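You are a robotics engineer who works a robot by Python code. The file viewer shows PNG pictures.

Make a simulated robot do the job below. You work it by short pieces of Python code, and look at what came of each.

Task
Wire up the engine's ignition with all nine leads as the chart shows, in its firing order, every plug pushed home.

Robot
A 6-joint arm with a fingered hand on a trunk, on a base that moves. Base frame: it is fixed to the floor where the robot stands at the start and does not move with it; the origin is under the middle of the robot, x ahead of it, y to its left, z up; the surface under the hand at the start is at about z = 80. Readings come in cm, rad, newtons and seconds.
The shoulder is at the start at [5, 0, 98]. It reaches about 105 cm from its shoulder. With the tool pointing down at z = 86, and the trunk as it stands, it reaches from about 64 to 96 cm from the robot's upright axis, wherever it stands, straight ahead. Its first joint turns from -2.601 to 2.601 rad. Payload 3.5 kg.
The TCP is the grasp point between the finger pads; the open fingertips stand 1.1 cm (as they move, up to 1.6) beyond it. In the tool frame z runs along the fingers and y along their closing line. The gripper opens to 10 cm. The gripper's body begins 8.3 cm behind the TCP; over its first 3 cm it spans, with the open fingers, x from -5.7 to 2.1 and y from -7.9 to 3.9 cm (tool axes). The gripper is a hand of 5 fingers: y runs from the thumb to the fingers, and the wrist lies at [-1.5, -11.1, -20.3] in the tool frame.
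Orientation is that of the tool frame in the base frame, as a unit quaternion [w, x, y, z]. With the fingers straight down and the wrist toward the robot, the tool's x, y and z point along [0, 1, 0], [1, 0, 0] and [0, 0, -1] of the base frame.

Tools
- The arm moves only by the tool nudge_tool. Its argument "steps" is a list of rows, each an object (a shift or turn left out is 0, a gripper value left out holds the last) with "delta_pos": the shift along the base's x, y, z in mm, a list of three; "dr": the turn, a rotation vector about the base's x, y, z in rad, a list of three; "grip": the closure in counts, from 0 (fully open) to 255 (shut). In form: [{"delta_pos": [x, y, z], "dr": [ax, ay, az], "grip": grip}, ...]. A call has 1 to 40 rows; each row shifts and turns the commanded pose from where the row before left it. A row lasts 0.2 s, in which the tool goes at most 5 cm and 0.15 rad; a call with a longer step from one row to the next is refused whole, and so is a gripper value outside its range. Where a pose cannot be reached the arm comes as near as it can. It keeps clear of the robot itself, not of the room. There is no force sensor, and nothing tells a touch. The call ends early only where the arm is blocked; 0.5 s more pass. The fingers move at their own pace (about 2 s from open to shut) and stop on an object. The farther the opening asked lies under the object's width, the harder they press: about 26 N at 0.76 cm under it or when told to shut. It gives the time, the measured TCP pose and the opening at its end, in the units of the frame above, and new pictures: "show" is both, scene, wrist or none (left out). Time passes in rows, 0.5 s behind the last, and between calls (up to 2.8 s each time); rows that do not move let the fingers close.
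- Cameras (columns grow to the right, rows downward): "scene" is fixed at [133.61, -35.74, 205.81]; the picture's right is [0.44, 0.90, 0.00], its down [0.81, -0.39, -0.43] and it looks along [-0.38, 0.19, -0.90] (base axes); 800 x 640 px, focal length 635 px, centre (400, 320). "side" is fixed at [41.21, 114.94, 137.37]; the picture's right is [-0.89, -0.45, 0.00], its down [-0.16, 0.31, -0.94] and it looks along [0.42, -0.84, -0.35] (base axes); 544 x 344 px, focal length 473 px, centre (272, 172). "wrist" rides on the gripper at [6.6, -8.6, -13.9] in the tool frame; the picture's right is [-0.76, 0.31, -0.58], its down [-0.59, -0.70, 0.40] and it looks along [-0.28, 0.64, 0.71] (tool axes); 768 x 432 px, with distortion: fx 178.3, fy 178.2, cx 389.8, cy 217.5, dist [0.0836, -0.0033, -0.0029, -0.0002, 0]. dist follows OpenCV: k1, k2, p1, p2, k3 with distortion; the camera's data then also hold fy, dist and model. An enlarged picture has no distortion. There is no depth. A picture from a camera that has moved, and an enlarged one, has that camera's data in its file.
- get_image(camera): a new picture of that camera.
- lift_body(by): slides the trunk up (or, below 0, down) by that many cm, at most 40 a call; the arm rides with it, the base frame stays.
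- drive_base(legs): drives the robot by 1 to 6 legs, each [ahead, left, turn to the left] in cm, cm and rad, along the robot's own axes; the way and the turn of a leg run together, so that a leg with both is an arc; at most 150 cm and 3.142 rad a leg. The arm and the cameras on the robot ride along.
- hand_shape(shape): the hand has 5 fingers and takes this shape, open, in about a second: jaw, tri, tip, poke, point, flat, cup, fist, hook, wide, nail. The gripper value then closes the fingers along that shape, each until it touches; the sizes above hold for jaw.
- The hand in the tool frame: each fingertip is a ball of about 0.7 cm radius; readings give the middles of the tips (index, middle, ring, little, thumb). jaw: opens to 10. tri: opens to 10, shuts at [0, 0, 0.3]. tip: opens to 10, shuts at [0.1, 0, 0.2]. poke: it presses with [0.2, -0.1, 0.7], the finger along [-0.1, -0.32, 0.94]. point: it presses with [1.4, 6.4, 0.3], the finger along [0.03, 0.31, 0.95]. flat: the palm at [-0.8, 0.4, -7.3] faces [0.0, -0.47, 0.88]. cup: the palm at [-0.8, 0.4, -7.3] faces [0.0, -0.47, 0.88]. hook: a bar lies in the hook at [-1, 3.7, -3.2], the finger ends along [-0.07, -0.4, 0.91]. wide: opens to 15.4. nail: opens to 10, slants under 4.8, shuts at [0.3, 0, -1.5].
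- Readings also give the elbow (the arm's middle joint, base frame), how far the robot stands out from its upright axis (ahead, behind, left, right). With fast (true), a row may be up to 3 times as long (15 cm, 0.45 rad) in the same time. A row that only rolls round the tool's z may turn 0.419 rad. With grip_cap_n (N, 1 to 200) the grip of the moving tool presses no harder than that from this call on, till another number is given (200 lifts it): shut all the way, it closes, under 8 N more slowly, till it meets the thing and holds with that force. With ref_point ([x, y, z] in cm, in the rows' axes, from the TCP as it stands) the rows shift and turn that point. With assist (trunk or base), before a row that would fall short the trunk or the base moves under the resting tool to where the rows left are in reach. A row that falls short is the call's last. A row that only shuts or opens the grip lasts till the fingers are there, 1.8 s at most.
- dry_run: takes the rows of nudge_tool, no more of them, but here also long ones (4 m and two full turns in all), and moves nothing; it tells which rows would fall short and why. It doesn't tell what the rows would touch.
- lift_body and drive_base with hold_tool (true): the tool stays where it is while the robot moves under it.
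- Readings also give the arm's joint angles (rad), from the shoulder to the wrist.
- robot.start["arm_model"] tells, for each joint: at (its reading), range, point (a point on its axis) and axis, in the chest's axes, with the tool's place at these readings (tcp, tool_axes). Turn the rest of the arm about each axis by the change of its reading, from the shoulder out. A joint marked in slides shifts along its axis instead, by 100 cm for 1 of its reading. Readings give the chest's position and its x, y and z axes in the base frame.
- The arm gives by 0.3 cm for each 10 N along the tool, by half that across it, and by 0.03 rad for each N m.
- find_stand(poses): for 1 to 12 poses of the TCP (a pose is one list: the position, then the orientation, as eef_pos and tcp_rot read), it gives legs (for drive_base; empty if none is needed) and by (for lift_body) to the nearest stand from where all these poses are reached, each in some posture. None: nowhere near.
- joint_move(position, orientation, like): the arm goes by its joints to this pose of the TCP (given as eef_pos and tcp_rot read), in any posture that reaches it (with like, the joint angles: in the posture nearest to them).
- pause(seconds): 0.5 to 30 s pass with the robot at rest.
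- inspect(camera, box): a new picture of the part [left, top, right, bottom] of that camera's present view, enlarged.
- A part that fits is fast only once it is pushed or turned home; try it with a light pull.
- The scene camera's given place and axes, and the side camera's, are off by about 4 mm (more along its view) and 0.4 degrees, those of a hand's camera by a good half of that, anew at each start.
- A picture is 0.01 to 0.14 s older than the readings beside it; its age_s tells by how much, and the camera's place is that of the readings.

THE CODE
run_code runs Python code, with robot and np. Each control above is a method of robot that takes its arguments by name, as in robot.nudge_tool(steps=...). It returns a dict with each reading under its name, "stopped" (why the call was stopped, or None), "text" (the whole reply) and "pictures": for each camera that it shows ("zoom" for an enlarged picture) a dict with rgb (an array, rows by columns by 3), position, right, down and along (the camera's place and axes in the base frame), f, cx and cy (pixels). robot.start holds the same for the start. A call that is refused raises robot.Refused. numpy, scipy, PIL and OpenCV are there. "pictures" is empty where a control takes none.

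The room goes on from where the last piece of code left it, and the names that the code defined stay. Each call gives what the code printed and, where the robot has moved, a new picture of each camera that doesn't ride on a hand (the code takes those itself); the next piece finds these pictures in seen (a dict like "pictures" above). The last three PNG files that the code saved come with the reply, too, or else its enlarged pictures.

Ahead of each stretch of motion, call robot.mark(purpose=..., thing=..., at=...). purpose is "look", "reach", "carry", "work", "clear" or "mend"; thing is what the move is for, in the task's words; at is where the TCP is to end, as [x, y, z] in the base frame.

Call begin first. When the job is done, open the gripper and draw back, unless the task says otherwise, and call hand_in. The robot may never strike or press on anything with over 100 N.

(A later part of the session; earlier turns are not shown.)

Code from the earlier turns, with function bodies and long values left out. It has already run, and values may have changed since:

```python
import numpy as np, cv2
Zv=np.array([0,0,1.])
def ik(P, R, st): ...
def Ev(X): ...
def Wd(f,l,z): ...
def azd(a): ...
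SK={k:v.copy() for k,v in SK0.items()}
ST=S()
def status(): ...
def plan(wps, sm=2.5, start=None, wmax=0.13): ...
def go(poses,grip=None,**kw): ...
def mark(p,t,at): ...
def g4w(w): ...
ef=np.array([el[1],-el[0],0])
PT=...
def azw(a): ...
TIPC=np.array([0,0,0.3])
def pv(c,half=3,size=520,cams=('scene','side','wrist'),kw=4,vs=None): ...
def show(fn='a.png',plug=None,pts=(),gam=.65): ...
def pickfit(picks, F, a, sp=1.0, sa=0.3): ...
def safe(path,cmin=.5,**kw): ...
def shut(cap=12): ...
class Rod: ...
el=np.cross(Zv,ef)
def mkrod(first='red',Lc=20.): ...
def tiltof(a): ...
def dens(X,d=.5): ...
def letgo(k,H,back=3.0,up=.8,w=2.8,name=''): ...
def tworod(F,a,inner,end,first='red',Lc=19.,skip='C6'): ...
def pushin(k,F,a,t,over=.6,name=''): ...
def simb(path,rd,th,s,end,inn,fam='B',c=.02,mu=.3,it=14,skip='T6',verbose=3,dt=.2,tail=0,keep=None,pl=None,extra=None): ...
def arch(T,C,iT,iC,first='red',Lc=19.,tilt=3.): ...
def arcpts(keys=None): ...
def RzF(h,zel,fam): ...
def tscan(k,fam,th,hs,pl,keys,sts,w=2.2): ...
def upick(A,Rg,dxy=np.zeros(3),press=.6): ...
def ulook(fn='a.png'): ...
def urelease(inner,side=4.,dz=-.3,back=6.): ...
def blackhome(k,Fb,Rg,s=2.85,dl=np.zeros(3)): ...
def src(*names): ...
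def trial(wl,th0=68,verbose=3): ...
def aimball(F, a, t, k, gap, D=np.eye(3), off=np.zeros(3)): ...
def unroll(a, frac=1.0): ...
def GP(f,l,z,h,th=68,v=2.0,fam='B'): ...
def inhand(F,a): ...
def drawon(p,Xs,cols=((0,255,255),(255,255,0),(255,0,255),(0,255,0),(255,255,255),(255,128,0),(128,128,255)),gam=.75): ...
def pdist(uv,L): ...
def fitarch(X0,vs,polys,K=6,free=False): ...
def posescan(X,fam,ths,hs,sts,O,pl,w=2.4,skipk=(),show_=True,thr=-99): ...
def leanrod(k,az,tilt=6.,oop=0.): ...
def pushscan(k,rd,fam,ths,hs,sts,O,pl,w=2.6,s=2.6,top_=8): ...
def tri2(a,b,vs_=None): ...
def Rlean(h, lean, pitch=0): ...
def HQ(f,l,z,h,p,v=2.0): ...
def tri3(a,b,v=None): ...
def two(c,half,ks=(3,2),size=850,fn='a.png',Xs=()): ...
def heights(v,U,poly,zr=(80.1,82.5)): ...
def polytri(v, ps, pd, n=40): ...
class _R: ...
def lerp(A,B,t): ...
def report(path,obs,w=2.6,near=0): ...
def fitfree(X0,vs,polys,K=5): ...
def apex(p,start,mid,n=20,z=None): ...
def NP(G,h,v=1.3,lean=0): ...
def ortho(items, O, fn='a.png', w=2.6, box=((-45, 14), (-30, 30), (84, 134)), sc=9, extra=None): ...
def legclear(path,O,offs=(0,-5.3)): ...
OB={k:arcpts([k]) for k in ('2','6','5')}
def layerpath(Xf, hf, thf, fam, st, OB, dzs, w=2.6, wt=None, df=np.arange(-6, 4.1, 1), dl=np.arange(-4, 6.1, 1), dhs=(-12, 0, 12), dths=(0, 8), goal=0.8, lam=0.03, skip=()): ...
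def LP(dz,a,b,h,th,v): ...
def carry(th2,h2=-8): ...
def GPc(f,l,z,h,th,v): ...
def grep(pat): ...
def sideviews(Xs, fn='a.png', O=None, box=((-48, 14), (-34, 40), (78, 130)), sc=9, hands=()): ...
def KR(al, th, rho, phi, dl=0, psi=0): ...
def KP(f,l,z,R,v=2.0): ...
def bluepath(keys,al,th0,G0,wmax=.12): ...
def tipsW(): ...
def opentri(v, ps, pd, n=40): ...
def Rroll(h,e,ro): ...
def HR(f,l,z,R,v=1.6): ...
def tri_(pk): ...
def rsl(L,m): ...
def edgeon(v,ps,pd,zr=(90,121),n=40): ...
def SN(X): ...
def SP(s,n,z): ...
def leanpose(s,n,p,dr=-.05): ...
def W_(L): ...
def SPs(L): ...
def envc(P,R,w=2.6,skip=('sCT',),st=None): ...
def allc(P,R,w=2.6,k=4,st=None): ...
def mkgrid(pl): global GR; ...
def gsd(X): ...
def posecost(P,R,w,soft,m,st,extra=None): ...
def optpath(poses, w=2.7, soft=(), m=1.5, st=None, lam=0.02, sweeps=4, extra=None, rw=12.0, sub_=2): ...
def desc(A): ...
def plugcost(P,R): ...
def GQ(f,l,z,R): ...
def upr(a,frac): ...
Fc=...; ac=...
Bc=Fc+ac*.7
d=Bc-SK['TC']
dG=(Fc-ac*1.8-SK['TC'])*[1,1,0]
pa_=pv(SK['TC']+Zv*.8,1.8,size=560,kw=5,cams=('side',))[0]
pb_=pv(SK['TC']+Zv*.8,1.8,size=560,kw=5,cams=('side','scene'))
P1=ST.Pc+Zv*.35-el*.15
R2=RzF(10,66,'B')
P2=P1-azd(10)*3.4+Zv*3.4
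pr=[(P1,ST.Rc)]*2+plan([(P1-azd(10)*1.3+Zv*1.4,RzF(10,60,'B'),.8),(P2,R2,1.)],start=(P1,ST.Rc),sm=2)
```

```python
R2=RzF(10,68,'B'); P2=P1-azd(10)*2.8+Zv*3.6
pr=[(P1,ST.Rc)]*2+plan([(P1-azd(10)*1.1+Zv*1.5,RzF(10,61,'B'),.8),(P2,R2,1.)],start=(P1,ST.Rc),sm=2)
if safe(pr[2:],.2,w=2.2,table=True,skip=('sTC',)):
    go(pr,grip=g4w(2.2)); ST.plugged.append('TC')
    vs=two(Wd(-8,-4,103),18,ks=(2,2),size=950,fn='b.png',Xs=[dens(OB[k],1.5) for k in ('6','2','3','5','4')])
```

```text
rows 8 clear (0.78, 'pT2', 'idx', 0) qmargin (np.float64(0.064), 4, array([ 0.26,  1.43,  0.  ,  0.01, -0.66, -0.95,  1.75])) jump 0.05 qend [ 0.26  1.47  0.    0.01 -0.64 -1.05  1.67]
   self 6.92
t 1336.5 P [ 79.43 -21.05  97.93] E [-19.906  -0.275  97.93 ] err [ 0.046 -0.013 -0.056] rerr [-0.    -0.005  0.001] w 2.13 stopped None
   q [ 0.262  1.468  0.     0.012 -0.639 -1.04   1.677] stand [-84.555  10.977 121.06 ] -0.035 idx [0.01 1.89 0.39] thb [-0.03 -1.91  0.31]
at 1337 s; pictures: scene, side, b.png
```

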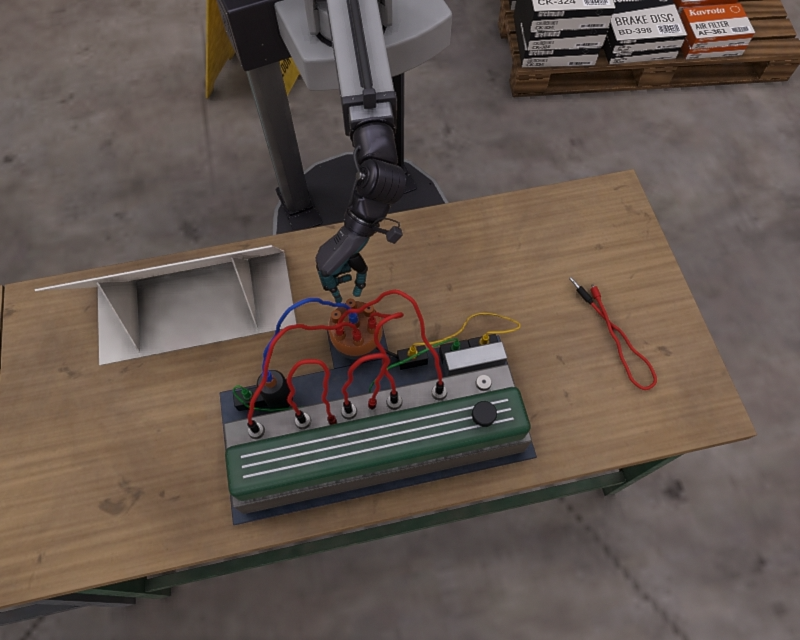

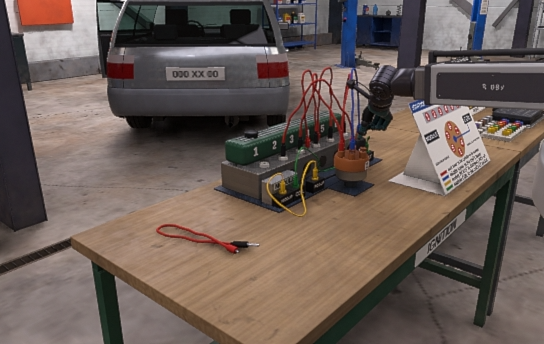

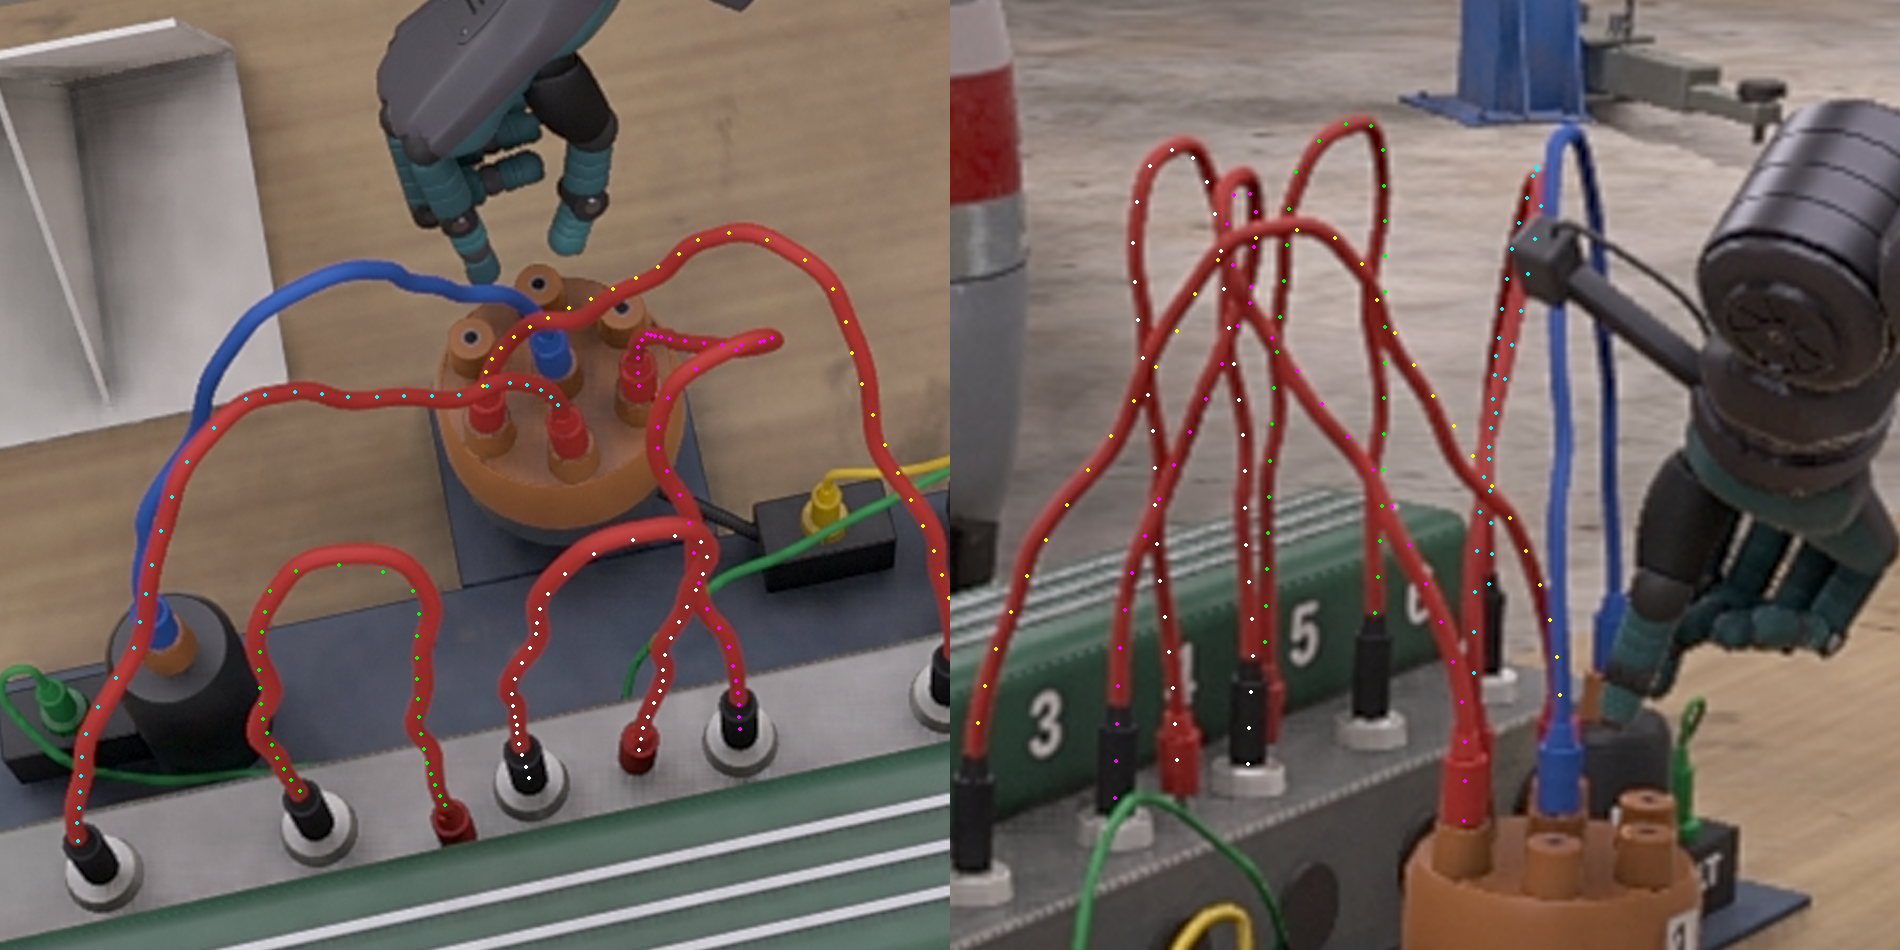

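```python
bb1=edgeon(vs,[(548,330),(520,300),(470,290),(420,280),(375,268),(330,272)],[(1560,800),(1560,720),(1561,600),(1563,460),(1558,300),(1553,180),(1565,130),(1568,110)],n=14)
bb2=edgeon(vs,[(300,285),(265,305),(225,350),(205,395),(190,450),(150,505),(142,560),(148,600)],[(1572,110),(1578,140),(1592,200),(1603,330),(1610,480),(1611,600),(1611,700)],n=14)
OB['b']=dens(np.vstack([SK['TC']+Zv*3,bb1[1:],bb2[:-1],SK['CT']+Zv*3.3])); print(Ev(OB['b'])[::5].round(1).tolist())
txt=open('lib16.py').read(); i=txt.index('    def settle'); j=txt.index('    def info')
t2=txt[i:j].replace('def settle(s,F,a,inner,pl=(),skip=\'\',it=40,mu=.5,end=None):','def settle2(s,F,a,inner,pl=(),skip=\'\',it=40,mu=.5,end=None,pin=None,sp=1.5):').replace('            if end is not None:','''            if pin is not None:
                u_=sp/s.L[-2]; Jp=J[n-1]*(1-u_)+J[n-2]*u_; g+=3000*(X[n-1]*(1-u_)+X[n-2]*u_-pin)@Jp; H+=3000*Jp.T@Jp
            if end is not None:''')
import textwrap; open('lib47.py','w').write(textwrap.dedent(t2)+'\nRod.settle2=settle2\n'); exec(open('lib47.py').read())
def natural(C,inner,pts,Lc=16.5):
    rd=mkrod('black',Lc); rd.hand=None; rd.sdf=lambda X,pl:np.full(len(X),9.); out=[]
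    for k,G in enumerate(pts):
        rd.settle2(SK[C],-Zv,azd(inner),(),C,it=80 if k==0 else 40,mu=0,pin=G); a=rd.Rs[-2][:,0]; out.append((rd.X.copy(),a.copy(),rd.Rs[-2][:,1].copy()))
        print(Ev(G)[0].round(1),'tilt %.0f cable toward %.0f'%(np.degrees(np.arccos(-a[2])),azw(-a)+13.7),'inner %.0f'%(azw(rd.Rs[-2][:,1])+13.7),'top',Ev(rd.X[rd.X[:,2].argmax()])[0].round(0))
    return out
p4=[Wd(*x) for x in ((.2,.1,91.3),(-1.5,.5,95),(-4,.5,99),(-7,.5,103),(-10,.5,106),(-13,1,107.5),(-17,1,107),(-20.5,0,104),(-21.5,-2.5,100),(-19.5,-3.3,96.5),(-18.9,-3.3,95))]
o4=natural('C4',90,p4)
sideviews([o[0] for o in o4[::2]],O=np.vstack([OB[k] for k in '6235b']),box=((-40,12),(-30,22),(84,130)),sc=11)
```

```text
[[-17.0, 0.0, 95.5], [-16.5, -0.4, 97.9], [-16.0, -0.9, 100.3], [-15.4, -1.7, 102.6], [-14.7, -2.6, 104.8], [-14.0, -3.5, 107.1], [-13.2, -4.3, 109.3], [-12.5, -5.1, 111.6], [-11.8, -5.9, 113.8], [-11.2, -7.5, 115.2], [-10.8, -9.1, 115.0], [-9.8, -10.9, 114.6], [-9.8, -12.0, 112.4], [-9.6, -12.9, 110.0], [-9.6, -13.7, 107.7], [-9.0, -15.1, 105.7], [-8.5, -16.3, 103.6], [-8.5, -16.9, 101.2], [-8.4, -17.4, 98.7], [-8.5, -17.9, 96.3]]
[ 0.2  0.1 91.3] tilt 10 cable toward 102 inner -89 top [ -1.   2. 115.]
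[-1.5  0.5 95. ] tilt 35 cable toward -33 inner -106 top [  8.  -9. 114.]
[-4.   0.5 99. ] tilt 76 cable toward -13 inner -105 top [ 16.  -8. 107.]
[ -7.    0.5 103. ] tilt 95 cable toward 4 inner -84 top [ 15.  -1. 106.]
[-10.    0.5 106. ] tilt 102 cable toward 12 inner -69 top [ 12.   2. 108.]
[-13.    1.  107.5] tilt 103 cable toward 14 inner -65 top [  9.   5. 109.]
[-17.   1. 107.] tilt 99 cable toward 15 inner -67 top [  5.   7. 110.]
[-20.5   0.  104. ] tilt 90 cable toward 18 inner -72 top [  0.   7. 111.]
[-21.5  -2.5 100. ] tilt 79 cable toward 26 inner -74 top [ -3.   7. 111.]
[-19.5  -3.3  96.5] tilt 69 cable toward 32 inner -79 top [ -4.   7. 110.]
[-18.9  -3.3  95. ] tilt 64 cable toward 34 inner -81 top [ -5.   7. 110.]
at 1337 s; pictures: a.png
```

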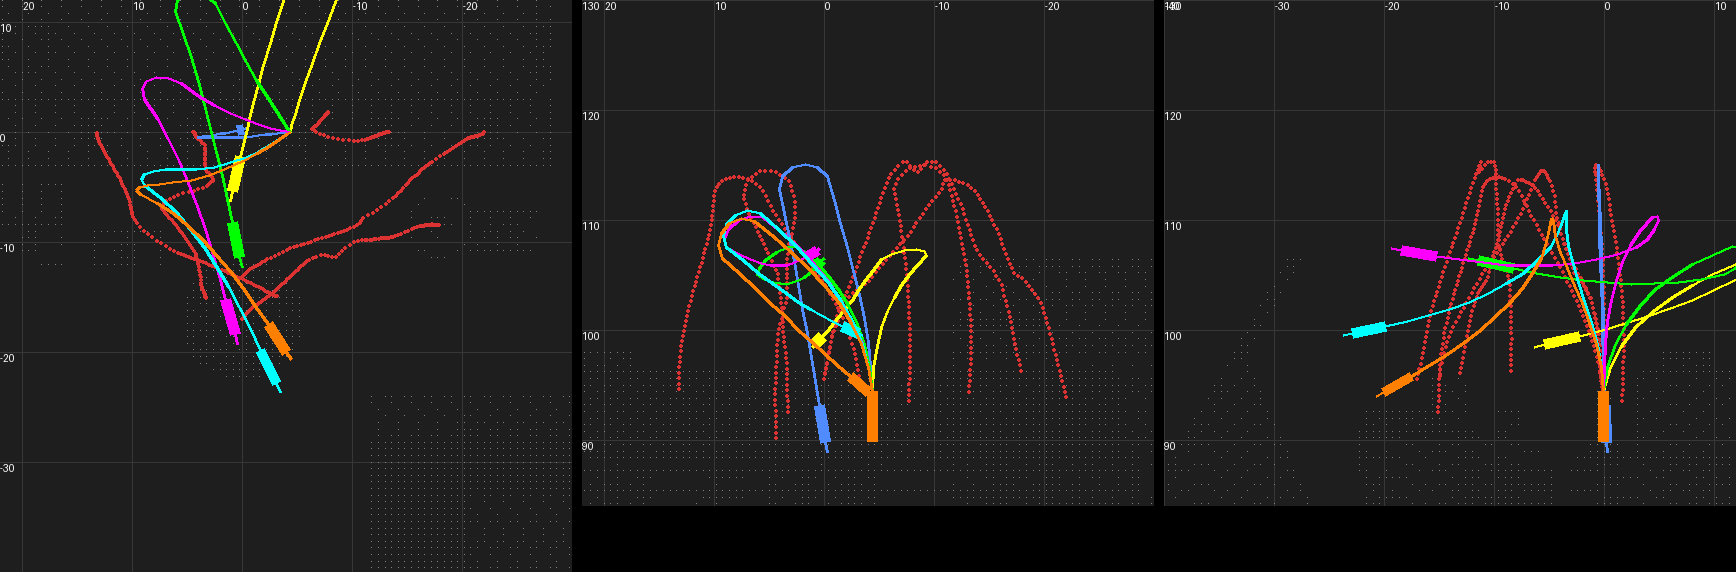

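```python
import time
status()
from PIL import Image
a=robot.get_image(camera='scene'); b=robot.get_image(camera='side')
Image.fromarray(a['pictures']['scene']['rgb']).save('a.png')
Image.fromarray(b['pictures']['side']['rgb']).resize((1088,688)).save('b.png')
src('natural','simb','optpath','mkgrid','Rgrip','RzF','Rhang','Rroll','HR','splan','go')
```

```text
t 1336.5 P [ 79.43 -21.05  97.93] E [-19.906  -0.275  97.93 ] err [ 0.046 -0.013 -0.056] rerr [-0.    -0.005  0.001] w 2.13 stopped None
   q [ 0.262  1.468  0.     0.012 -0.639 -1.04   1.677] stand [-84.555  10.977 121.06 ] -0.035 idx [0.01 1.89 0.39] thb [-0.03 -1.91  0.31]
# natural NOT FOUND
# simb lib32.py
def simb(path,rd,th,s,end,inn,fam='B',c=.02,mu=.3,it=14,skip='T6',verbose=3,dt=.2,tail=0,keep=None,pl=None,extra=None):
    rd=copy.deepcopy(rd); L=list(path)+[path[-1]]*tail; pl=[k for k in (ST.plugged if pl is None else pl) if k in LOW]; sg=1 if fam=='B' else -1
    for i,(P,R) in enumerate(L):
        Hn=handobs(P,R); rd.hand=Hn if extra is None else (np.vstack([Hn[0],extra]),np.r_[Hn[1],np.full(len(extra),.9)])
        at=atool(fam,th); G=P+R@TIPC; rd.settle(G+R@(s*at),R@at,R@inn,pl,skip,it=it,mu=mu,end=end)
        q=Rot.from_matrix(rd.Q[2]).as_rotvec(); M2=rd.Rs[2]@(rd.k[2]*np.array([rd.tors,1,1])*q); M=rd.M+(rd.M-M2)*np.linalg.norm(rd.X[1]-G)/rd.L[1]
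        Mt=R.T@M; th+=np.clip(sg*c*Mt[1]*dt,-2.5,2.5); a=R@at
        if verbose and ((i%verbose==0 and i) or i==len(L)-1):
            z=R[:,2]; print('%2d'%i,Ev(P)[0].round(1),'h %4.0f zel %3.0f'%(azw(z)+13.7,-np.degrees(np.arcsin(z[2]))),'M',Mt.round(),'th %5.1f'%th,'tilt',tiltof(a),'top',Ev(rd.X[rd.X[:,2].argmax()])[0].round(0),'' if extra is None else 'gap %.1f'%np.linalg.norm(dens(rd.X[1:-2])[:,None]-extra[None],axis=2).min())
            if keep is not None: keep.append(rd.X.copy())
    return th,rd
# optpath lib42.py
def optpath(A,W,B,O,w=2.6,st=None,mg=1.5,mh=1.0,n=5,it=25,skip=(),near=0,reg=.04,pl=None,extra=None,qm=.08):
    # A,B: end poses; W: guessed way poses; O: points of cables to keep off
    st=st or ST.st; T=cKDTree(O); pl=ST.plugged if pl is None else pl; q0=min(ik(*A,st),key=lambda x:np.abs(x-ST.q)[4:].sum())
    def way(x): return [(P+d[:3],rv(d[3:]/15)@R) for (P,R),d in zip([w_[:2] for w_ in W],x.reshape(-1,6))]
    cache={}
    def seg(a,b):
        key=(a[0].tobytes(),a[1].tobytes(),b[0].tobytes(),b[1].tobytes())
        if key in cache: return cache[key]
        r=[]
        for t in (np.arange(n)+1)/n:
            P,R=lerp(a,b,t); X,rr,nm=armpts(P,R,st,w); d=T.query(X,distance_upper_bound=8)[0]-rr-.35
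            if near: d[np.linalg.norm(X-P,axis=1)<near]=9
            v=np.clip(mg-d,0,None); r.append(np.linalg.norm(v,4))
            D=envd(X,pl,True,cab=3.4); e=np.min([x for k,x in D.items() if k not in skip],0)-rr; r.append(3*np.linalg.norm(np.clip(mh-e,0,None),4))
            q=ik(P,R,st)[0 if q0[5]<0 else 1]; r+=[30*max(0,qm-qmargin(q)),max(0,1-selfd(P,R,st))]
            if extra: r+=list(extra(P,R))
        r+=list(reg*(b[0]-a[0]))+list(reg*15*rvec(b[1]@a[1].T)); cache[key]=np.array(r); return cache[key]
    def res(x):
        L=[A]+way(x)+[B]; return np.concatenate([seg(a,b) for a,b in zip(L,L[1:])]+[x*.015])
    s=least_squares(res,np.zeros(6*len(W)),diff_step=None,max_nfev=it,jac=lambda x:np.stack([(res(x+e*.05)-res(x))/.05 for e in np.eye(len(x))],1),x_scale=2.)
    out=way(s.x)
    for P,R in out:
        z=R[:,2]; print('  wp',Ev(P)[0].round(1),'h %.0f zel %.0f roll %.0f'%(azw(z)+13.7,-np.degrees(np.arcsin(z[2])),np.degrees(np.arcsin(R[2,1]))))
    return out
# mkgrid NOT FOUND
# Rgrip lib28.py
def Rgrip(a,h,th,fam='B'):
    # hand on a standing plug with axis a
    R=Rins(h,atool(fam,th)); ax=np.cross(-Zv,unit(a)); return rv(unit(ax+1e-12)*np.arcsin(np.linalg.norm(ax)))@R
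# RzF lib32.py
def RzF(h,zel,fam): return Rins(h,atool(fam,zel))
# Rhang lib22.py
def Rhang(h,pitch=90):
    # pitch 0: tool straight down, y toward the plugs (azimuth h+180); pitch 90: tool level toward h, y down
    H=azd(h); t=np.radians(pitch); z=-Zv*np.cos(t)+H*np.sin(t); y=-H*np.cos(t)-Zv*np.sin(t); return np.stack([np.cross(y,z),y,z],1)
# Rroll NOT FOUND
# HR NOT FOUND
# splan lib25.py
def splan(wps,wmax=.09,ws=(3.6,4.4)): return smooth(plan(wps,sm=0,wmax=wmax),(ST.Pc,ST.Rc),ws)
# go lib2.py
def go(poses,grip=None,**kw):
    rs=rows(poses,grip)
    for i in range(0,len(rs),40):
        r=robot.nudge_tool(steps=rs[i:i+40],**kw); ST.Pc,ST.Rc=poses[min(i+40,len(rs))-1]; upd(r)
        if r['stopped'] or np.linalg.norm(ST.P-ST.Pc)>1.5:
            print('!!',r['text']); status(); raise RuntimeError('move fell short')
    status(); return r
at 1337 s; pictures: a.png, b.png
```

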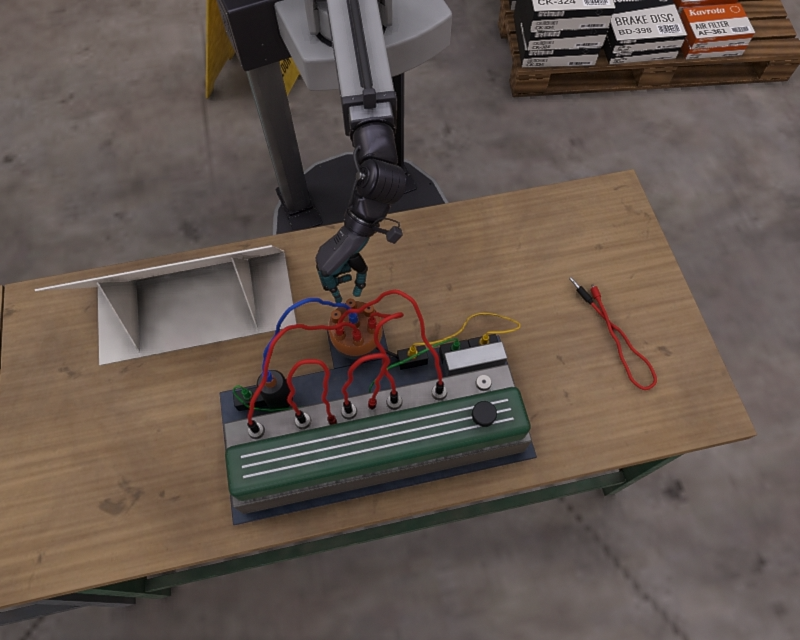

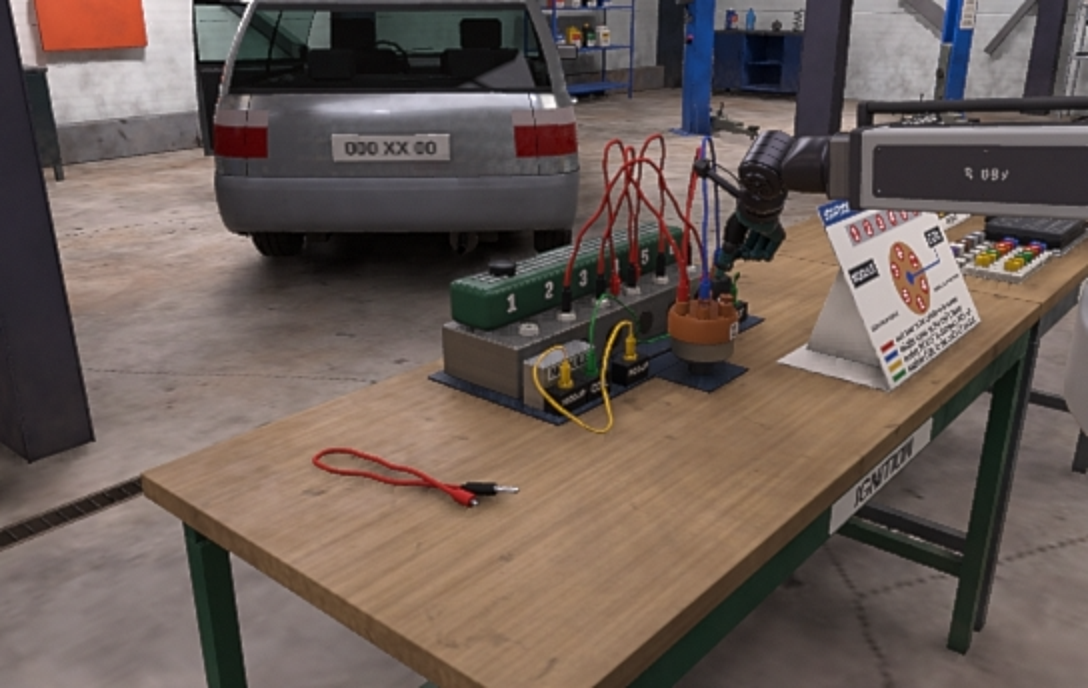

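```python
import os
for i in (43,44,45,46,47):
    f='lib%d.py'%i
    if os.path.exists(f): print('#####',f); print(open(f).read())
for k,v in OB.items(): print(k,np.round(Ev(v),1).tolist())
```

```text
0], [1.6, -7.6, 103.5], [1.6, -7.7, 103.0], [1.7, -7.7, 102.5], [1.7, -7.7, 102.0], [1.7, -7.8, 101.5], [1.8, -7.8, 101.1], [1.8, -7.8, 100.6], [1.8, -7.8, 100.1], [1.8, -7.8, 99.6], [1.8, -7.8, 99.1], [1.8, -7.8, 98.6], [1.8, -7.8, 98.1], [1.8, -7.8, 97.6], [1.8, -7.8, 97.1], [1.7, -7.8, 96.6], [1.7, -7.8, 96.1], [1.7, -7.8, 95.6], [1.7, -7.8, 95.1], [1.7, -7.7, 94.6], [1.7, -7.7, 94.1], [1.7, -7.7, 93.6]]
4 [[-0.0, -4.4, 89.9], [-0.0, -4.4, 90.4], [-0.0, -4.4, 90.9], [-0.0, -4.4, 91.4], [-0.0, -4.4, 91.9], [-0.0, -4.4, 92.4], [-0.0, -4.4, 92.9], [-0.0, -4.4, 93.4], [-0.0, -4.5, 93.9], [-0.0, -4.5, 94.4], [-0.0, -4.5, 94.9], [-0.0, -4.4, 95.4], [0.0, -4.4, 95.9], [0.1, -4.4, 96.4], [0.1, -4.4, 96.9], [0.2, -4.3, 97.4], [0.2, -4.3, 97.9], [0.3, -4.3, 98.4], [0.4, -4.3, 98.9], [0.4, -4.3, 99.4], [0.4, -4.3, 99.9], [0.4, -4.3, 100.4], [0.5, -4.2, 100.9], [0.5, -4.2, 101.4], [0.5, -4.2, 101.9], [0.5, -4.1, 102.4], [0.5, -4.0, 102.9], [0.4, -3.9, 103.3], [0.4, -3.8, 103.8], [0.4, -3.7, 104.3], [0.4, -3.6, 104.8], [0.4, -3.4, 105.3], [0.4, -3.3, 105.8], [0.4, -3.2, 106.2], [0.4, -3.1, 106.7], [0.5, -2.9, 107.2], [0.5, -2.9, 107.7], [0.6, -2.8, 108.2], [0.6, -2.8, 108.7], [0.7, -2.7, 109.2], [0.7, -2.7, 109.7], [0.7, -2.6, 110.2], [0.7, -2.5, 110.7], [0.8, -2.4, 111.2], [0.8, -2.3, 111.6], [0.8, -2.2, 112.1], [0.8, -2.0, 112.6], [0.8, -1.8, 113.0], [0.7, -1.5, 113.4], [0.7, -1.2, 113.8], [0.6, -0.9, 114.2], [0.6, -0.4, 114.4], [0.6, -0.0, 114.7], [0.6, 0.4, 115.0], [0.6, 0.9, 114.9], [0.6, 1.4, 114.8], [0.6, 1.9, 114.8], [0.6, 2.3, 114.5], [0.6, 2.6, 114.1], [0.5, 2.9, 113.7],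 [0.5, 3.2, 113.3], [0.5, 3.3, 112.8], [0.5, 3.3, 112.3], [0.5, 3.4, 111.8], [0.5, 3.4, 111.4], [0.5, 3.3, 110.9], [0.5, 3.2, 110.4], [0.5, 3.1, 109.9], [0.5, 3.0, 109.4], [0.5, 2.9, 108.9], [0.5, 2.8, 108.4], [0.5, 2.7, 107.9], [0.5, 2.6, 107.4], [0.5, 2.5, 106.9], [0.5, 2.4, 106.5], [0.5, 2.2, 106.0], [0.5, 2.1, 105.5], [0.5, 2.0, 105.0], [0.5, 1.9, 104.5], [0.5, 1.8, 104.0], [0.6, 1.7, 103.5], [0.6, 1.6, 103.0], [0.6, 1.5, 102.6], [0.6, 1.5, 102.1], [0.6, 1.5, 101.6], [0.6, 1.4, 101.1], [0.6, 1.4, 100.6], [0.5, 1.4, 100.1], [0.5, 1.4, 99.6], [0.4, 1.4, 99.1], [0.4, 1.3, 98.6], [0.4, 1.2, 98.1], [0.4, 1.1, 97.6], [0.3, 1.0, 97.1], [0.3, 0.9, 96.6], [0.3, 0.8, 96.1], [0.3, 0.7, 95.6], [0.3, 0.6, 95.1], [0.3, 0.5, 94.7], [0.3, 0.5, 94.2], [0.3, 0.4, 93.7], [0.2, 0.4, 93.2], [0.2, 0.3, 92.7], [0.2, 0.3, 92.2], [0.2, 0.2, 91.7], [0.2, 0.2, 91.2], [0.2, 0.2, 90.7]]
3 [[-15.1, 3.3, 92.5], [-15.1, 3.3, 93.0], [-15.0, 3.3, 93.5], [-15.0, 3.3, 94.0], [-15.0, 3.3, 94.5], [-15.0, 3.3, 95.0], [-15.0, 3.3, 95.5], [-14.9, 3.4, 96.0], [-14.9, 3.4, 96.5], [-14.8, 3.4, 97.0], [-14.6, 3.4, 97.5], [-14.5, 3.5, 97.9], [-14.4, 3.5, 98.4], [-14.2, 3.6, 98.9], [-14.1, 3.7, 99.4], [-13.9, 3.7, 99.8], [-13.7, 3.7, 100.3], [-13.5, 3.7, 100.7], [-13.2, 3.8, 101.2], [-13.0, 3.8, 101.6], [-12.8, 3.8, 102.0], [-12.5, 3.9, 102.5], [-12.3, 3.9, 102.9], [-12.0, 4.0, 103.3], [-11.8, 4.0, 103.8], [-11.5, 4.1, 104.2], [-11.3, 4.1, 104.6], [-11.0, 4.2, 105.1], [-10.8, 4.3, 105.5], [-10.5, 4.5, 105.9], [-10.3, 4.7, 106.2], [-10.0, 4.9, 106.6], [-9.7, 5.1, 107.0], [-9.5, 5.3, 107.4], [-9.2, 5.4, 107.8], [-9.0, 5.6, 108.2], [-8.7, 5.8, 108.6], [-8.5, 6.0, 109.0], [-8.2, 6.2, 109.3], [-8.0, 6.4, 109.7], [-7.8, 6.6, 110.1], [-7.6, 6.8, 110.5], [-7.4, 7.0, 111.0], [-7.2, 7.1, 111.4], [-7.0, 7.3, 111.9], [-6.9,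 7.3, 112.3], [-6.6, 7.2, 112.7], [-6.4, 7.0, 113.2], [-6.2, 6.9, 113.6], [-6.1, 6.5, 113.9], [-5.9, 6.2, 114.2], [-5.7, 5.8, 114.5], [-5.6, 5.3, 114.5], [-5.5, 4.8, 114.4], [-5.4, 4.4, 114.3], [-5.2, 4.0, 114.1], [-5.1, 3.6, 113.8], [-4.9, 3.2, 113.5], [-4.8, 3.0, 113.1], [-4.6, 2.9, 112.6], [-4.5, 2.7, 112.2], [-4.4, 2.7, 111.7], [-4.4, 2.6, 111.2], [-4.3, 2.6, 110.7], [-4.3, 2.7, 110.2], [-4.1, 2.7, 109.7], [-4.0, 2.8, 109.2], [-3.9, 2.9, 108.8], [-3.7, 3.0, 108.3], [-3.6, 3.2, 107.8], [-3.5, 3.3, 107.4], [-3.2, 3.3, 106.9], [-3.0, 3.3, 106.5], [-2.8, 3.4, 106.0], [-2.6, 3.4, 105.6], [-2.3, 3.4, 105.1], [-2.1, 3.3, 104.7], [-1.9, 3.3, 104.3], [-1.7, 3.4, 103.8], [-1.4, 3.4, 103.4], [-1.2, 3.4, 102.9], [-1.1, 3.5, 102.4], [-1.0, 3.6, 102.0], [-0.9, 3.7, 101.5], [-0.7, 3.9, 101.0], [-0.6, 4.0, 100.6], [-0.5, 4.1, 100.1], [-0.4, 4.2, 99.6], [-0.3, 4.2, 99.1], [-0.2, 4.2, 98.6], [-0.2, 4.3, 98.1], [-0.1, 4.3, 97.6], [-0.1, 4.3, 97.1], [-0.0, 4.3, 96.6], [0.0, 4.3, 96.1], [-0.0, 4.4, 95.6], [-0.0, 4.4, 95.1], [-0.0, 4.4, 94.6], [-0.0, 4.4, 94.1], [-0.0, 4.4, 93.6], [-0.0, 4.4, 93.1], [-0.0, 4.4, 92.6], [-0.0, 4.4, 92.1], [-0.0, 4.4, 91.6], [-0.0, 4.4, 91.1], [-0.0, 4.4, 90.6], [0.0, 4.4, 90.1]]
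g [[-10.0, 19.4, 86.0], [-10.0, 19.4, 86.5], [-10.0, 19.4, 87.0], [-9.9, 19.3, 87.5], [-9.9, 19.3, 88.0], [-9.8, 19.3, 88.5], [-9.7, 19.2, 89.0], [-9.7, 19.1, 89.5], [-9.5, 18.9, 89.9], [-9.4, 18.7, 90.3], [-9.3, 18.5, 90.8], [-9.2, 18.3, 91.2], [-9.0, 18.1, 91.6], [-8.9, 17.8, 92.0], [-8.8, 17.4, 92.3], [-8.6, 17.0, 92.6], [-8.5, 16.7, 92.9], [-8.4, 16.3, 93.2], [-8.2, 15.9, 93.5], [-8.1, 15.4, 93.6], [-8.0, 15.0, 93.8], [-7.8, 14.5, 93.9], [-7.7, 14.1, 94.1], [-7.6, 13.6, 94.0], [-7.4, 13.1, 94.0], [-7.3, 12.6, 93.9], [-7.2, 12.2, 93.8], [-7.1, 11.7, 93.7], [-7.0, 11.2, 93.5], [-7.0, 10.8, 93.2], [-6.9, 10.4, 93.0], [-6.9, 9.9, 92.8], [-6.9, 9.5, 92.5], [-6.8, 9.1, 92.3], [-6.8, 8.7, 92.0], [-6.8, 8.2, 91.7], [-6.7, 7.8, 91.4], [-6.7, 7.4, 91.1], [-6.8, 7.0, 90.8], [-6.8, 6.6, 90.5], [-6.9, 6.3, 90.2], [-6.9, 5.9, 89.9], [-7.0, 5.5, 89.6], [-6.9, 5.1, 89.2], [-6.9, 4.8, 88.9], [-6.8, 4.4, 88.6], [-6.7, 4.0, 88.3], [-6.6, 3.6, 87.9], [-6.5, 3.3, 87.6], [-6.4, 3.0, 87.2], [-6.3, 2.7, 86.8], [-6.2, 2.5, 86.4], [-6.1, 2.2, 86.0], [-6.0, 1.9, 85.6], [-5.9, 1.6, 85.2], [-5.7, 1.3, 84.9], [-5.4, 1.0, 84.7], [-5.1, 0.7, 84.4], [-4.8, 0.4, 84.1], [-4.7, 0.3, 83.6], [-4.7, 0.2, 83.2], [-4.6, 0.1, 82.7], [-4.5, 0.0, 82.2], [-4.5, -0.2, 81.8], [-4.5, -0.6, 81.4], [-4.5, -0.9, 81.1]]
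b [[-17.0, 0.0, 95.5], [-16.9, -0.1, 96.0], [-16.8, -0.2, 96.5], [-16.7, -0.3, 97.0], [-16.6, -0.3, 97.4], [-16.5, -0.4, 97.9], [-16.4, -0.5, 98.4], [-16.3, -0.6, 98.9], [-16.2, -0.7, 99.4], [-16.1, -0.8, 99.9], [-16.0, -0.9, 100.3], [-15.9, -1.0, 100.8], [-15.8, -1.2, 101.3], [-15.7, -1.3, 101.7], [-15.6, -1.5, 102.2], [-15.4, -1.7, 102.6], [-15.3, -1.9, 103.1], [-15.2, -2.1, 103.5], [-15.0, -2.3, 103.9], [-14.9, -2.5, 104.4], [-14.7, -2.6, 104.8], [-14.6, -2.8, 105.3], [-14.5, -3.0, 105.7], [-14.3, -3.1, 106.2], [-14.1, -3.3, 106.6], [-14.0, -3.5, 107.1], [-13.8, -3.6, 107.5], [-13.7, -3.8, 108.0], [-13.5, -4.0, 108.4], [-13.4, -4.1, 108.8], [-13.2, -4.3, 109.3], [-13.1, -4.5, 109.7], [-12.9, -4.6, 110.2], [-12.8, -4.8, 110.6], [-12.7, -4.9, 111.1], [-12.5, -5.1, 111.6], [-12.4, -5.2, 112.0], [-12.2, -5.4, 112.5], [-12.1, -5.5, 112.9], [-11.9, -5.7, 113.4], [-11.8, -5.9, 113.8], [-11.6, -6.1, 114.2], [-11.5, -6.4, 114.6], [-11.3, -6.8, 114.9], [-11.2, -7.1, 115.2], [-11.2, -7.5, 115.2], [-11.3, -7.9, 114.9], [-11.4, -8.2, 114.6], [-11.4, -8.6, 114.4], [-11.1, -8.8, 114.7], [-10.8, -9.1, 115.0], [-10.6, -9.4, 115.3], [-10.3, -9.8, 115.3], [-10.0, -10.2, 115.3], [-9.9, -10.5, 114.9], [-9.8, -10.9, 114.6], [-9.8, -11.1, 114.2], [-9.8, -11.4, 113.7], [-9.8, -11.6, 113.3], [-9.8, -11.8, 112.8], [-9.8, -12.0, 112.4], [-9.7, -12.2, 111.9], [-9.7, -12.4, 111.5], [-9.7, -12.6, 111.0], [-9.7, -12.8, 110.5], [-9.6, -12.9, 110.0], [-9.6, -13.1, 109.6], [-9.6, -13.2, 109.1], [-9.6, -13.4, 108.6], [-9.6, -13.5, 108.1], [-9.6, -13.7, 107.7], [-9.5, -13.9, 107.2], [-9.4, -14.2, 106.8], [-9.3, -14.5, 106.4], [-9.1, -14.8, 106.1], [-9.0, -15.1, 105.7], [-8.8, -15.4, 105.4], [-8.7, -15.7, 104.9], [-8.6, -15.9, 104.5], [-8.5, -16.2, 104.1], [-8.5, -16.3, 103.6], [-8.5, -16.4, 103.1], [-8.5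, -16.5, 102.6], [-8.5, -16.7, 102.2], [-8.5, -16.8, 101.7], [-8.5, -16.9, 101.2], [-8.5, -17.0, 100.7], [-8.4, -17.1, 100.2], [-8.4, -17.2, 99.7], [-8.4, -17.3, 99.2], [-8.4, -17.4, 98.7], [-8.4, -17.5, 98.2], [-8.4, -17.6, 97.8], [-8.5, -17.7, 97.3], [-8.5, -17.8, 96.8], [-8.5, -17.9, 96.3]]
at 1337 s; pictures: none, as the robot has not moved
```

```python
a=robot.inspect(camera='scene',box=[230,270,470,460]); b=robot.inspect(camera='side',box=[260,55,400,195])
Image.fromarray(a['pictures']['zoom']['rgb']).save('a.png'); Image.fromarray(b['pictures']['zoom']['rgb']).save('b.png')
src('Rod','mkrod','handobs','armpts','sideviews','atool','Rins','safe','plan')
```

```text
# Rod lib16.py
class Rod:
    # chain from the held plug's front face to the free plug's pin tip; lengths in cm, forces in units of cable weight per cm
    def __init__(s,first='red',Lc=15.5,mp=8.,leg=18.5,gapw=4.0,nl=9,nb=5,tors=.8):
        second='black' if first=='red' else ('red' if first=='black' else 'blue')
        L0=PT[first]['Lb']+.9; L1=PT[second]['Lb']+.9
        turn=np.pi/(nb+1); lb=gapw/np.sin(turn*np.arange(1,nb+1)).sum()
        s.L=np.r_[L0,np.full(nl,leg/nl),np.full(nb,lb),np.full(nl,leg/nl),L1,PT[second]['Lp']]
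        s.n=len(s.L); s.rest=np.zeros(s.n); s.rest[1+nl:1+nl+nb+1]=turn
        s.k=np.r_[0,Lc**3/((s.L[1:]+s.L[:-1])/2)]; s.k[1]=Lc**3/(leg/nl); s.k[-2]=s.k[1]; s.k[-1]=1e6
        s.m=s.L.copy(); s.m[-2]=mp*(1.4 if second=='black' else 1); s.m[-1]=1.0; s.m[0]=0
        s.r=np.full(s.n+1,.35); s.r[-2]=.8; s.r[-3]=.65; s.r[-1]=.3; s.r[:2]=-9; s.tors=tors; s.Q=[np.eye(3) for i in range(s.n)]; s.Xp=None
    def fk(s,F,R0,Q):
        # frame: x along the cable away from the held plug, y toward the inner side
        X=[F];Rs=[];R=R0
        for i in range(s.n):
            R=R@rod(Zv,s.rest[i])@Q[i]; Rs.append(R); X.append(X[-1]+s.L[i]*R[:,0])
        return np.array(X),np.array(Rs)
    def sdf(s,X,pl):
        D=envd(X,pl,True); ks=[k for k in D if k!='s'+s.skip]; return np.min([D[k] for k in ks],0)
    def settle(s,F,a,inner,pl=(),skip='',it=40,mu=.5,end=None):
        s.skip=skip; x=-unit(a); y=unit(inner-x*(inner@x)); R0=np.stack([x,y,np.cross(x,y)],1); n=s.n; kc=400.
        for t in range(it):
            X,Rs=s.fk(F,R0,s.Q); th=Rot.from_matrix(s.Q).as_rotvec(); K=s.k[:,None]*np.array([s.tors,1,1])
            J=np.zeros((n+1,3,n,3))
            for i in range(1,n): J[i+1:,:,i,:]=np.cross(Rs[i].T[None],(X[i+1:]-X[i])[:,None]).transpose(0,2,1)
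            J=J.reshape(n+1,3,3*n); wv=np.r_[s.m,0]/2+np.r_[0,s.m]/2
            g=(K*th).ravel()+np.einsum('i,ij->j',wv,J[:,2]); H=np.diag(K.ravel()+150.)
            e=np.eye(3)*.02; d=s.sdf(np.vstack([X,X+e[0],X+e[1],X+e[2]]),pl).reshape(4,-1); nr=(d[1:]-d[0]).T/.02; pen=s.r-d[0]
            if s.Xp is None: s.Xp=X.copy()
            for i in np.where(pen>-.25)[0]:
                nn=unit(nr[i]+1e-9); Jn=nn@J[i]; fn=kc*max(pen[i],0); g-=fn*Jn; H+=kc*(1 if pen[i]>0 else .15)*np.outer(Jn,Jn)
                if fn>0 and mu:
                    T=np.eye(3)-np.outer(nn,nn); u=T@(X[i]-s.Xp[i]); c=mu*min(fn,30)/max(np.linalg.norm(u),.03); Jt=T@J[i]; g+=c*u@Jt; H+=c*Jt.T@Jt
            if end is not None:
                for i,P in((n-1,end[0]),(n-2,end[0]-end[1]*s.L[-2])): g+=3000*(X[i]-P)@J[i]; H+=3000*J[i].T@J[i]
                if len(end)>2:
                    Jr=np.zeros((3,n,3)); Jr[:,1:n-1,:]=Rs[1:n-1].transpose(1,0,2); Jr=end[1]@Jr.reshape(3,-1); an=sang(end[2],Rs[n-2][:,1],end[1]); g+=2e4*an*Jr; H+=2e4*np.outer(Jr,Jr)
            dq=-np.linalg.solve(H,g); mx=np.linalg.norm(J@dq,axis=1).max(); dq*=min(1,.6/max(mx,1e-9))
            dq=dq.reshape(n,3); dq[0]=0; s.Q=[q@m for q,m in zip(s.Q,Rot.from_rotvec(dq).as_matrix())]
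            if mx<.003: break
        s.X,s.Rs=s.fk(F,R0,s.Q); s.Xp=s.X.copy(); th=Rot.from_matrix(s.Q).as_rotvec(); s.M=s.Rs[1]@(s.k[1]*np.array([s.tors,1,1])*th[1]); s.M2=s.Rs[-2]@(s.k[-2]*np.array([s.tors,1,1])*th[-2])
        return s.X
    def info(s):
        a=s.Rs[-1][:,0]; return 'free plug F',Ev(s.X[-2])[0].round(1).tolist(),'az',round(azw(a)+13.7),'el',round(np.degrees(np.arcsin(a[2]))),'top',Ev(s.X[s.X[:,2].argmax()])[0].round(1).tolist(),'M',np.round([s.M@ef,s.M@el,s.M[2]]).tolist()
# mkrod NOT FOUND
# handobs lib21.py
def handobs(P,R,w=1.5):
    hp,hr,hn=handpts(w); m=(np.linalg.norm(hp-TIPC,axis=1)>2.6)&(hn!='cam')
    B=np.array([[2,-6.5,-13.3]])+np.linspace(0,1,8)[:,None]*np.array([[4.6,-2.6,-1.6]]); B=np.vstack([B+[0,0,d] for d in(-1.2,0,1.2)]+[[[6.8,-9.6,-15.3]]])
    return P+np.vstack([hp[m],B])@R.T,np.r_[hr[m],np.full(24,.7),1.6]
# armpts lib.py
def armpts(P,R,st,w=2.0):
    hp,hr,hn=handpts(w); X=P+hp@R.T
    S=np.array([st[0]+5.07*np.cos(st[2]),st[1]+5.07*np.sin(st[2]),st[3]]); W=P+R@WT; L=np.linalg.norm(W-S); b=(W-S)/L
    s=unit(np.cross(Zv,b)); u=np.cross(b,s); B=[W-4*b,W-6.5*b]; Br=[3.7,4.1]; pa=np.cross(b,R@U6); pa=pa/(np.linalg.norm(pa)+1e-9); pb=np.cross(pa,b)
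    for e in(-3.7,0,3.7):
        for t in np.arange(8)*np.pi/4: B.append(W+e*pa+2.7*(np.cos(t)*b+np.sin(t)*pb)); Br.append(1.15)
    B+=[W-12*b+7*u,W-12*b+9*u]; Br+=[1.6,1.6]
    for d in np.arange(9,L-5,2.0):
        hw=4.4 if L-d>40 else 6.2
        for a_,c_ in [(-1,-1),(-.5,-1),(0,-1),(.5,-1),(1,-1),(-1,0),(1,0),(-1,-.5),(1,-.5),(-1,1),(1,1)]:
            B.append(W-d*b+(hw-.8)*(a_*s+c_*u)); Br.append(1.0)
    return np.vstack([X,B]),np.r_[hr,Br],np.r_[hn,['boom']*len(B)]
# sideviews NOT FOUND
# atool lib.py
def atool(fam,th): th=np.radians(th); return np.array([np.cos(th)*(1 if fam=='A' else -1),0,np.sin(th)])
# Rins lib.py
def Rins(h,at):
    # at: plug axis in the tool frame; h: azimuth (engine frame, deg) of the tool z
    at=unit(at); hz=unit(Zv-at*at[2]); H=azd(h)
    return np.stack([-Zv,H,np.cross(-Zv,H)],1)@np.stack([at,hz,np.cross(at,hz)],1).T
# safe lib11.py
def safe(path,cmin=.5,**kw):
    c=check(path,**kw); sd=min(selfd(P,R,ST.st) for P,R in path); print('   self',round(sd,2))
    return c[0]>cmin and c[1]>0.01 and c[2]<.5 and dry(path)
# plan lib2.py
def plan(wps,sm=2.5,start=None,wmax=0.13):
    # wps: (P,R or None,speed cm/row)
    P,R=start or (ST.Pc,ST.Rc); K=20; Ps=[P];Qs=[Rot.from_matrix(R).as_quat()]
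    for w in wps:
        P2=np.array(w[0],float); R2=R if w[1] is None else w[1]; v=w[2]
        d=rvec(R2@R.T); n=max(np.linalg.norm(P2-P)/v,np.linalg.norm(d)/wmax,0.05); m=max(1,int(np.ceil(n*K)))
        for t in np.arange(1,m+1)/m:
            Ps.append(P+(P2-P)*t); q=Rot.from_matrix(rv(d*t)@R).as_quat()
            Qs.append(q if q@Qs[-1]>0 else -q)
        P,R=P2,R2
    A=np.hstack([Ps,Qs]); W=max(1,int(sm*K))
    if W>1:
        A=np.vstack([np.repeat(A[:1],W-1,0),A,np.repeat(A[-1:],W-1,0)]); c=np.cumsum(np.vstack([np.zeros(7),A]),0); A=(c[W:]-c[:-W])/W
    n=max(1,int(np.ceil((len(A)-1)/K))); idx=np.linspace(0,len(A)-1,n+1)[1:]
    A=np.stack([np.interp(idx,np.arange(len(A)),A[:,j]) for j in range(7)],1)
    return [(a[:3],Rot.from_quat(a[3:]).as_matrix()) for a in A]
at 1337 s; pictures: a.png, b.png
```

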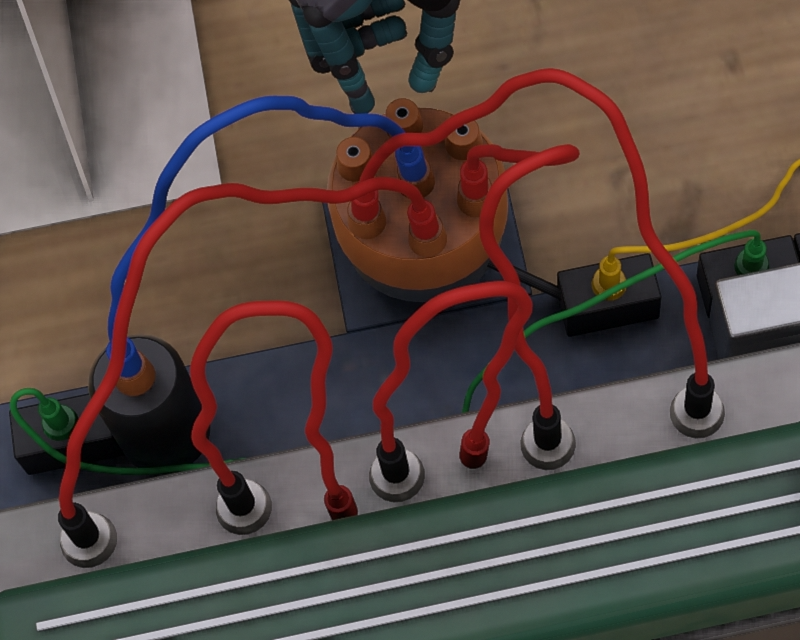

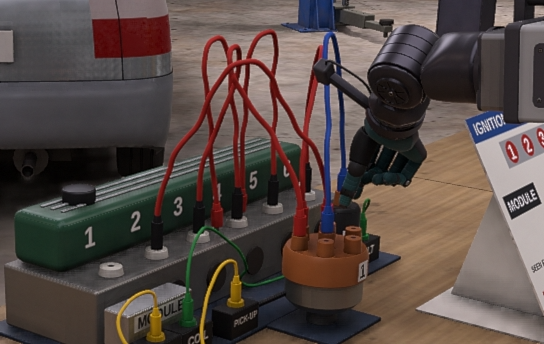

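```python
for k in ('2','6','5'): 
    E=Ev(OB[k]); print(k,[tuple(np.round(e,1).tolist()) for e in E[::6]])
print(PT)
import inspect as _i
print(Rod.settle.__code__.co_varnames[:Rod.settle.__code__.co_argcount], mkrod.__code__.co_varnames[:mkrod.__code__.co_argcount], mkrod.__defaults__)
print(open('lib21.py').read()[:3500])
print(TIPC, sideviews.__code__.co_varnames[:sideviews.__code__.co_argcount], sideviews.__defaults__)
```

```text
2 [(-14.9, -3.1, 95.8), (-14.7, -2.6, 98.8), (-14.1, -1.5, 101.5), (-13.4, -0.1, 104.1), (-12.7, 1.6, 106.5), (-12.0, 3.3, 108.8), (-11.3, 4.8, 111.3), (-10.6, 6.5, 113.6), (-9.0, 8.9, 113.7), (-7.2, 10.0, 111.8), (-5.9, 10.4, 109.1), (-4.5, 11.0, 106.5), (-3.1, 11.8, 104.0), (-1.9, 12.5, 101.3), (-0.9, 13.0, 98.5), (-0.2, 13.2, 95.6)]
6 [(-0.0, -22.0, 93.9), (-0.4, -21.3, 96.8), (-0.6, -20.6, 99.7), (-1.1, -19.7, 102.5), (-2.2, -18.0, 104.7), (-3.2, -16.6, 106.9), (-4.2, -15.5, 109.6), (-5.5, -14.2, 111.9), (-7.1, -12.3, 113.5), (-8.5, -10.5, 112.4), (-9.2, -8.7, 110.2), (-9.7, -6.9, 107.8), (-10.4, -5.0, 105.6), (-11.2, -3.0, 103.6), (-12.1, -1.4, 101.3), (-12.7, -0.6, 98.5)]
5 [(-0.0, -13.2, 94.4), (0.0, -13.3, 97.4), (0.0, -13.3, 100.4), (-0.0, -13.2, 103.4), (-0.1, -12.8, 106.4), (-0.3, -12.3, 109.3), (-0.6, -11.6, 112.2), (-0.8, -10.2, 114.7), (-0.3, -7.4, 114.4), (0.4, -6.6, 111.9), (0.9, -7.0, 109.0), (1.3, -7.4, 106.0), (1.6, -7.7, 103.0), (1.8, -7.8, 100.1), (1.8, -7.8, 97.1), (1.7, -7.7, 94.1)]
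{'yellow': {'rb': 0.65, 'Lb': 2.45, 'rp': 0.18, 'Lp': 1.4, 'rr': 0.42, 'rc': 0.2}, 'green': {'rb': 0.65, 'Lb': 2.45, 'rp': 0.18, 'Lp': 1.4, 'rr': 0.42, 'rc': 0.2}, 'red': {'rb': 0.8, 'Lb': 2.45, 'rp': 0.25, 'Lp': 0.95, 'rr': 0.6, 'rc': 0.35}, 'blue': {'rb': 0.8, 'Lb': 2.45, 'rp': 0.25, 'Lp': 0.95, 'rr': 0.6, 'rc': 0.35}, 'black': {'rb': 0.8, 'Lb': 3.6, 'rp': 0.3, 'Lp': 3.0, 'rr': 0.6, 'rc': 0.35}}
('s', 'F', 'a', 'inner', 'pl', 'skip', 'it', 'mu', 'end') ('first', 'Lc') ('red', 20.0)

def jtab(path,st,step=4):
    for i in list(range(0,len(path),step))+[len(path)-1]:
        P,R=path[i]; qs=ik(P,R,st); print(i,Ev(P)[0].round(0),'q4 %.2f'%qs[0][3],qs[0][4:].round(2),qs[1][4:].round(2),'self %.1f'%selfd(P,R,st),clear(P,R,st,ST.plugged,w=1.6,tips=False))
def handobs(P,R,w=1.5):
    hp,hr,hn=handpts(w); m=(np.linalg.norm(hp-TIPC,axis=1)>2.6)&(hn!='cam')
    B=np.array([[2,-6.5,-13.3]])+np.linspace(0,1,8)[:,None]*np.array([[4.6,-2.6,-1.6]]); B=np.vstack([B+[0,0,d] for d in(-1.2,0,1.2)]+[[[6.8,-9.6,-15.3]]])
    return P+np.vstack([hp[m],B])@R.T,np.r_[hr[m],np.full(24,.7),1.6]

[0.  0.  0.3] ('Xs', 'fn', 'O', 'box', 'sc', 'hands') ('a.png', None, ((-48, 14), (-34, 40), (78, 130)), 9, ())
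at 1337 s; pictures: none, as the robot has not moved
```

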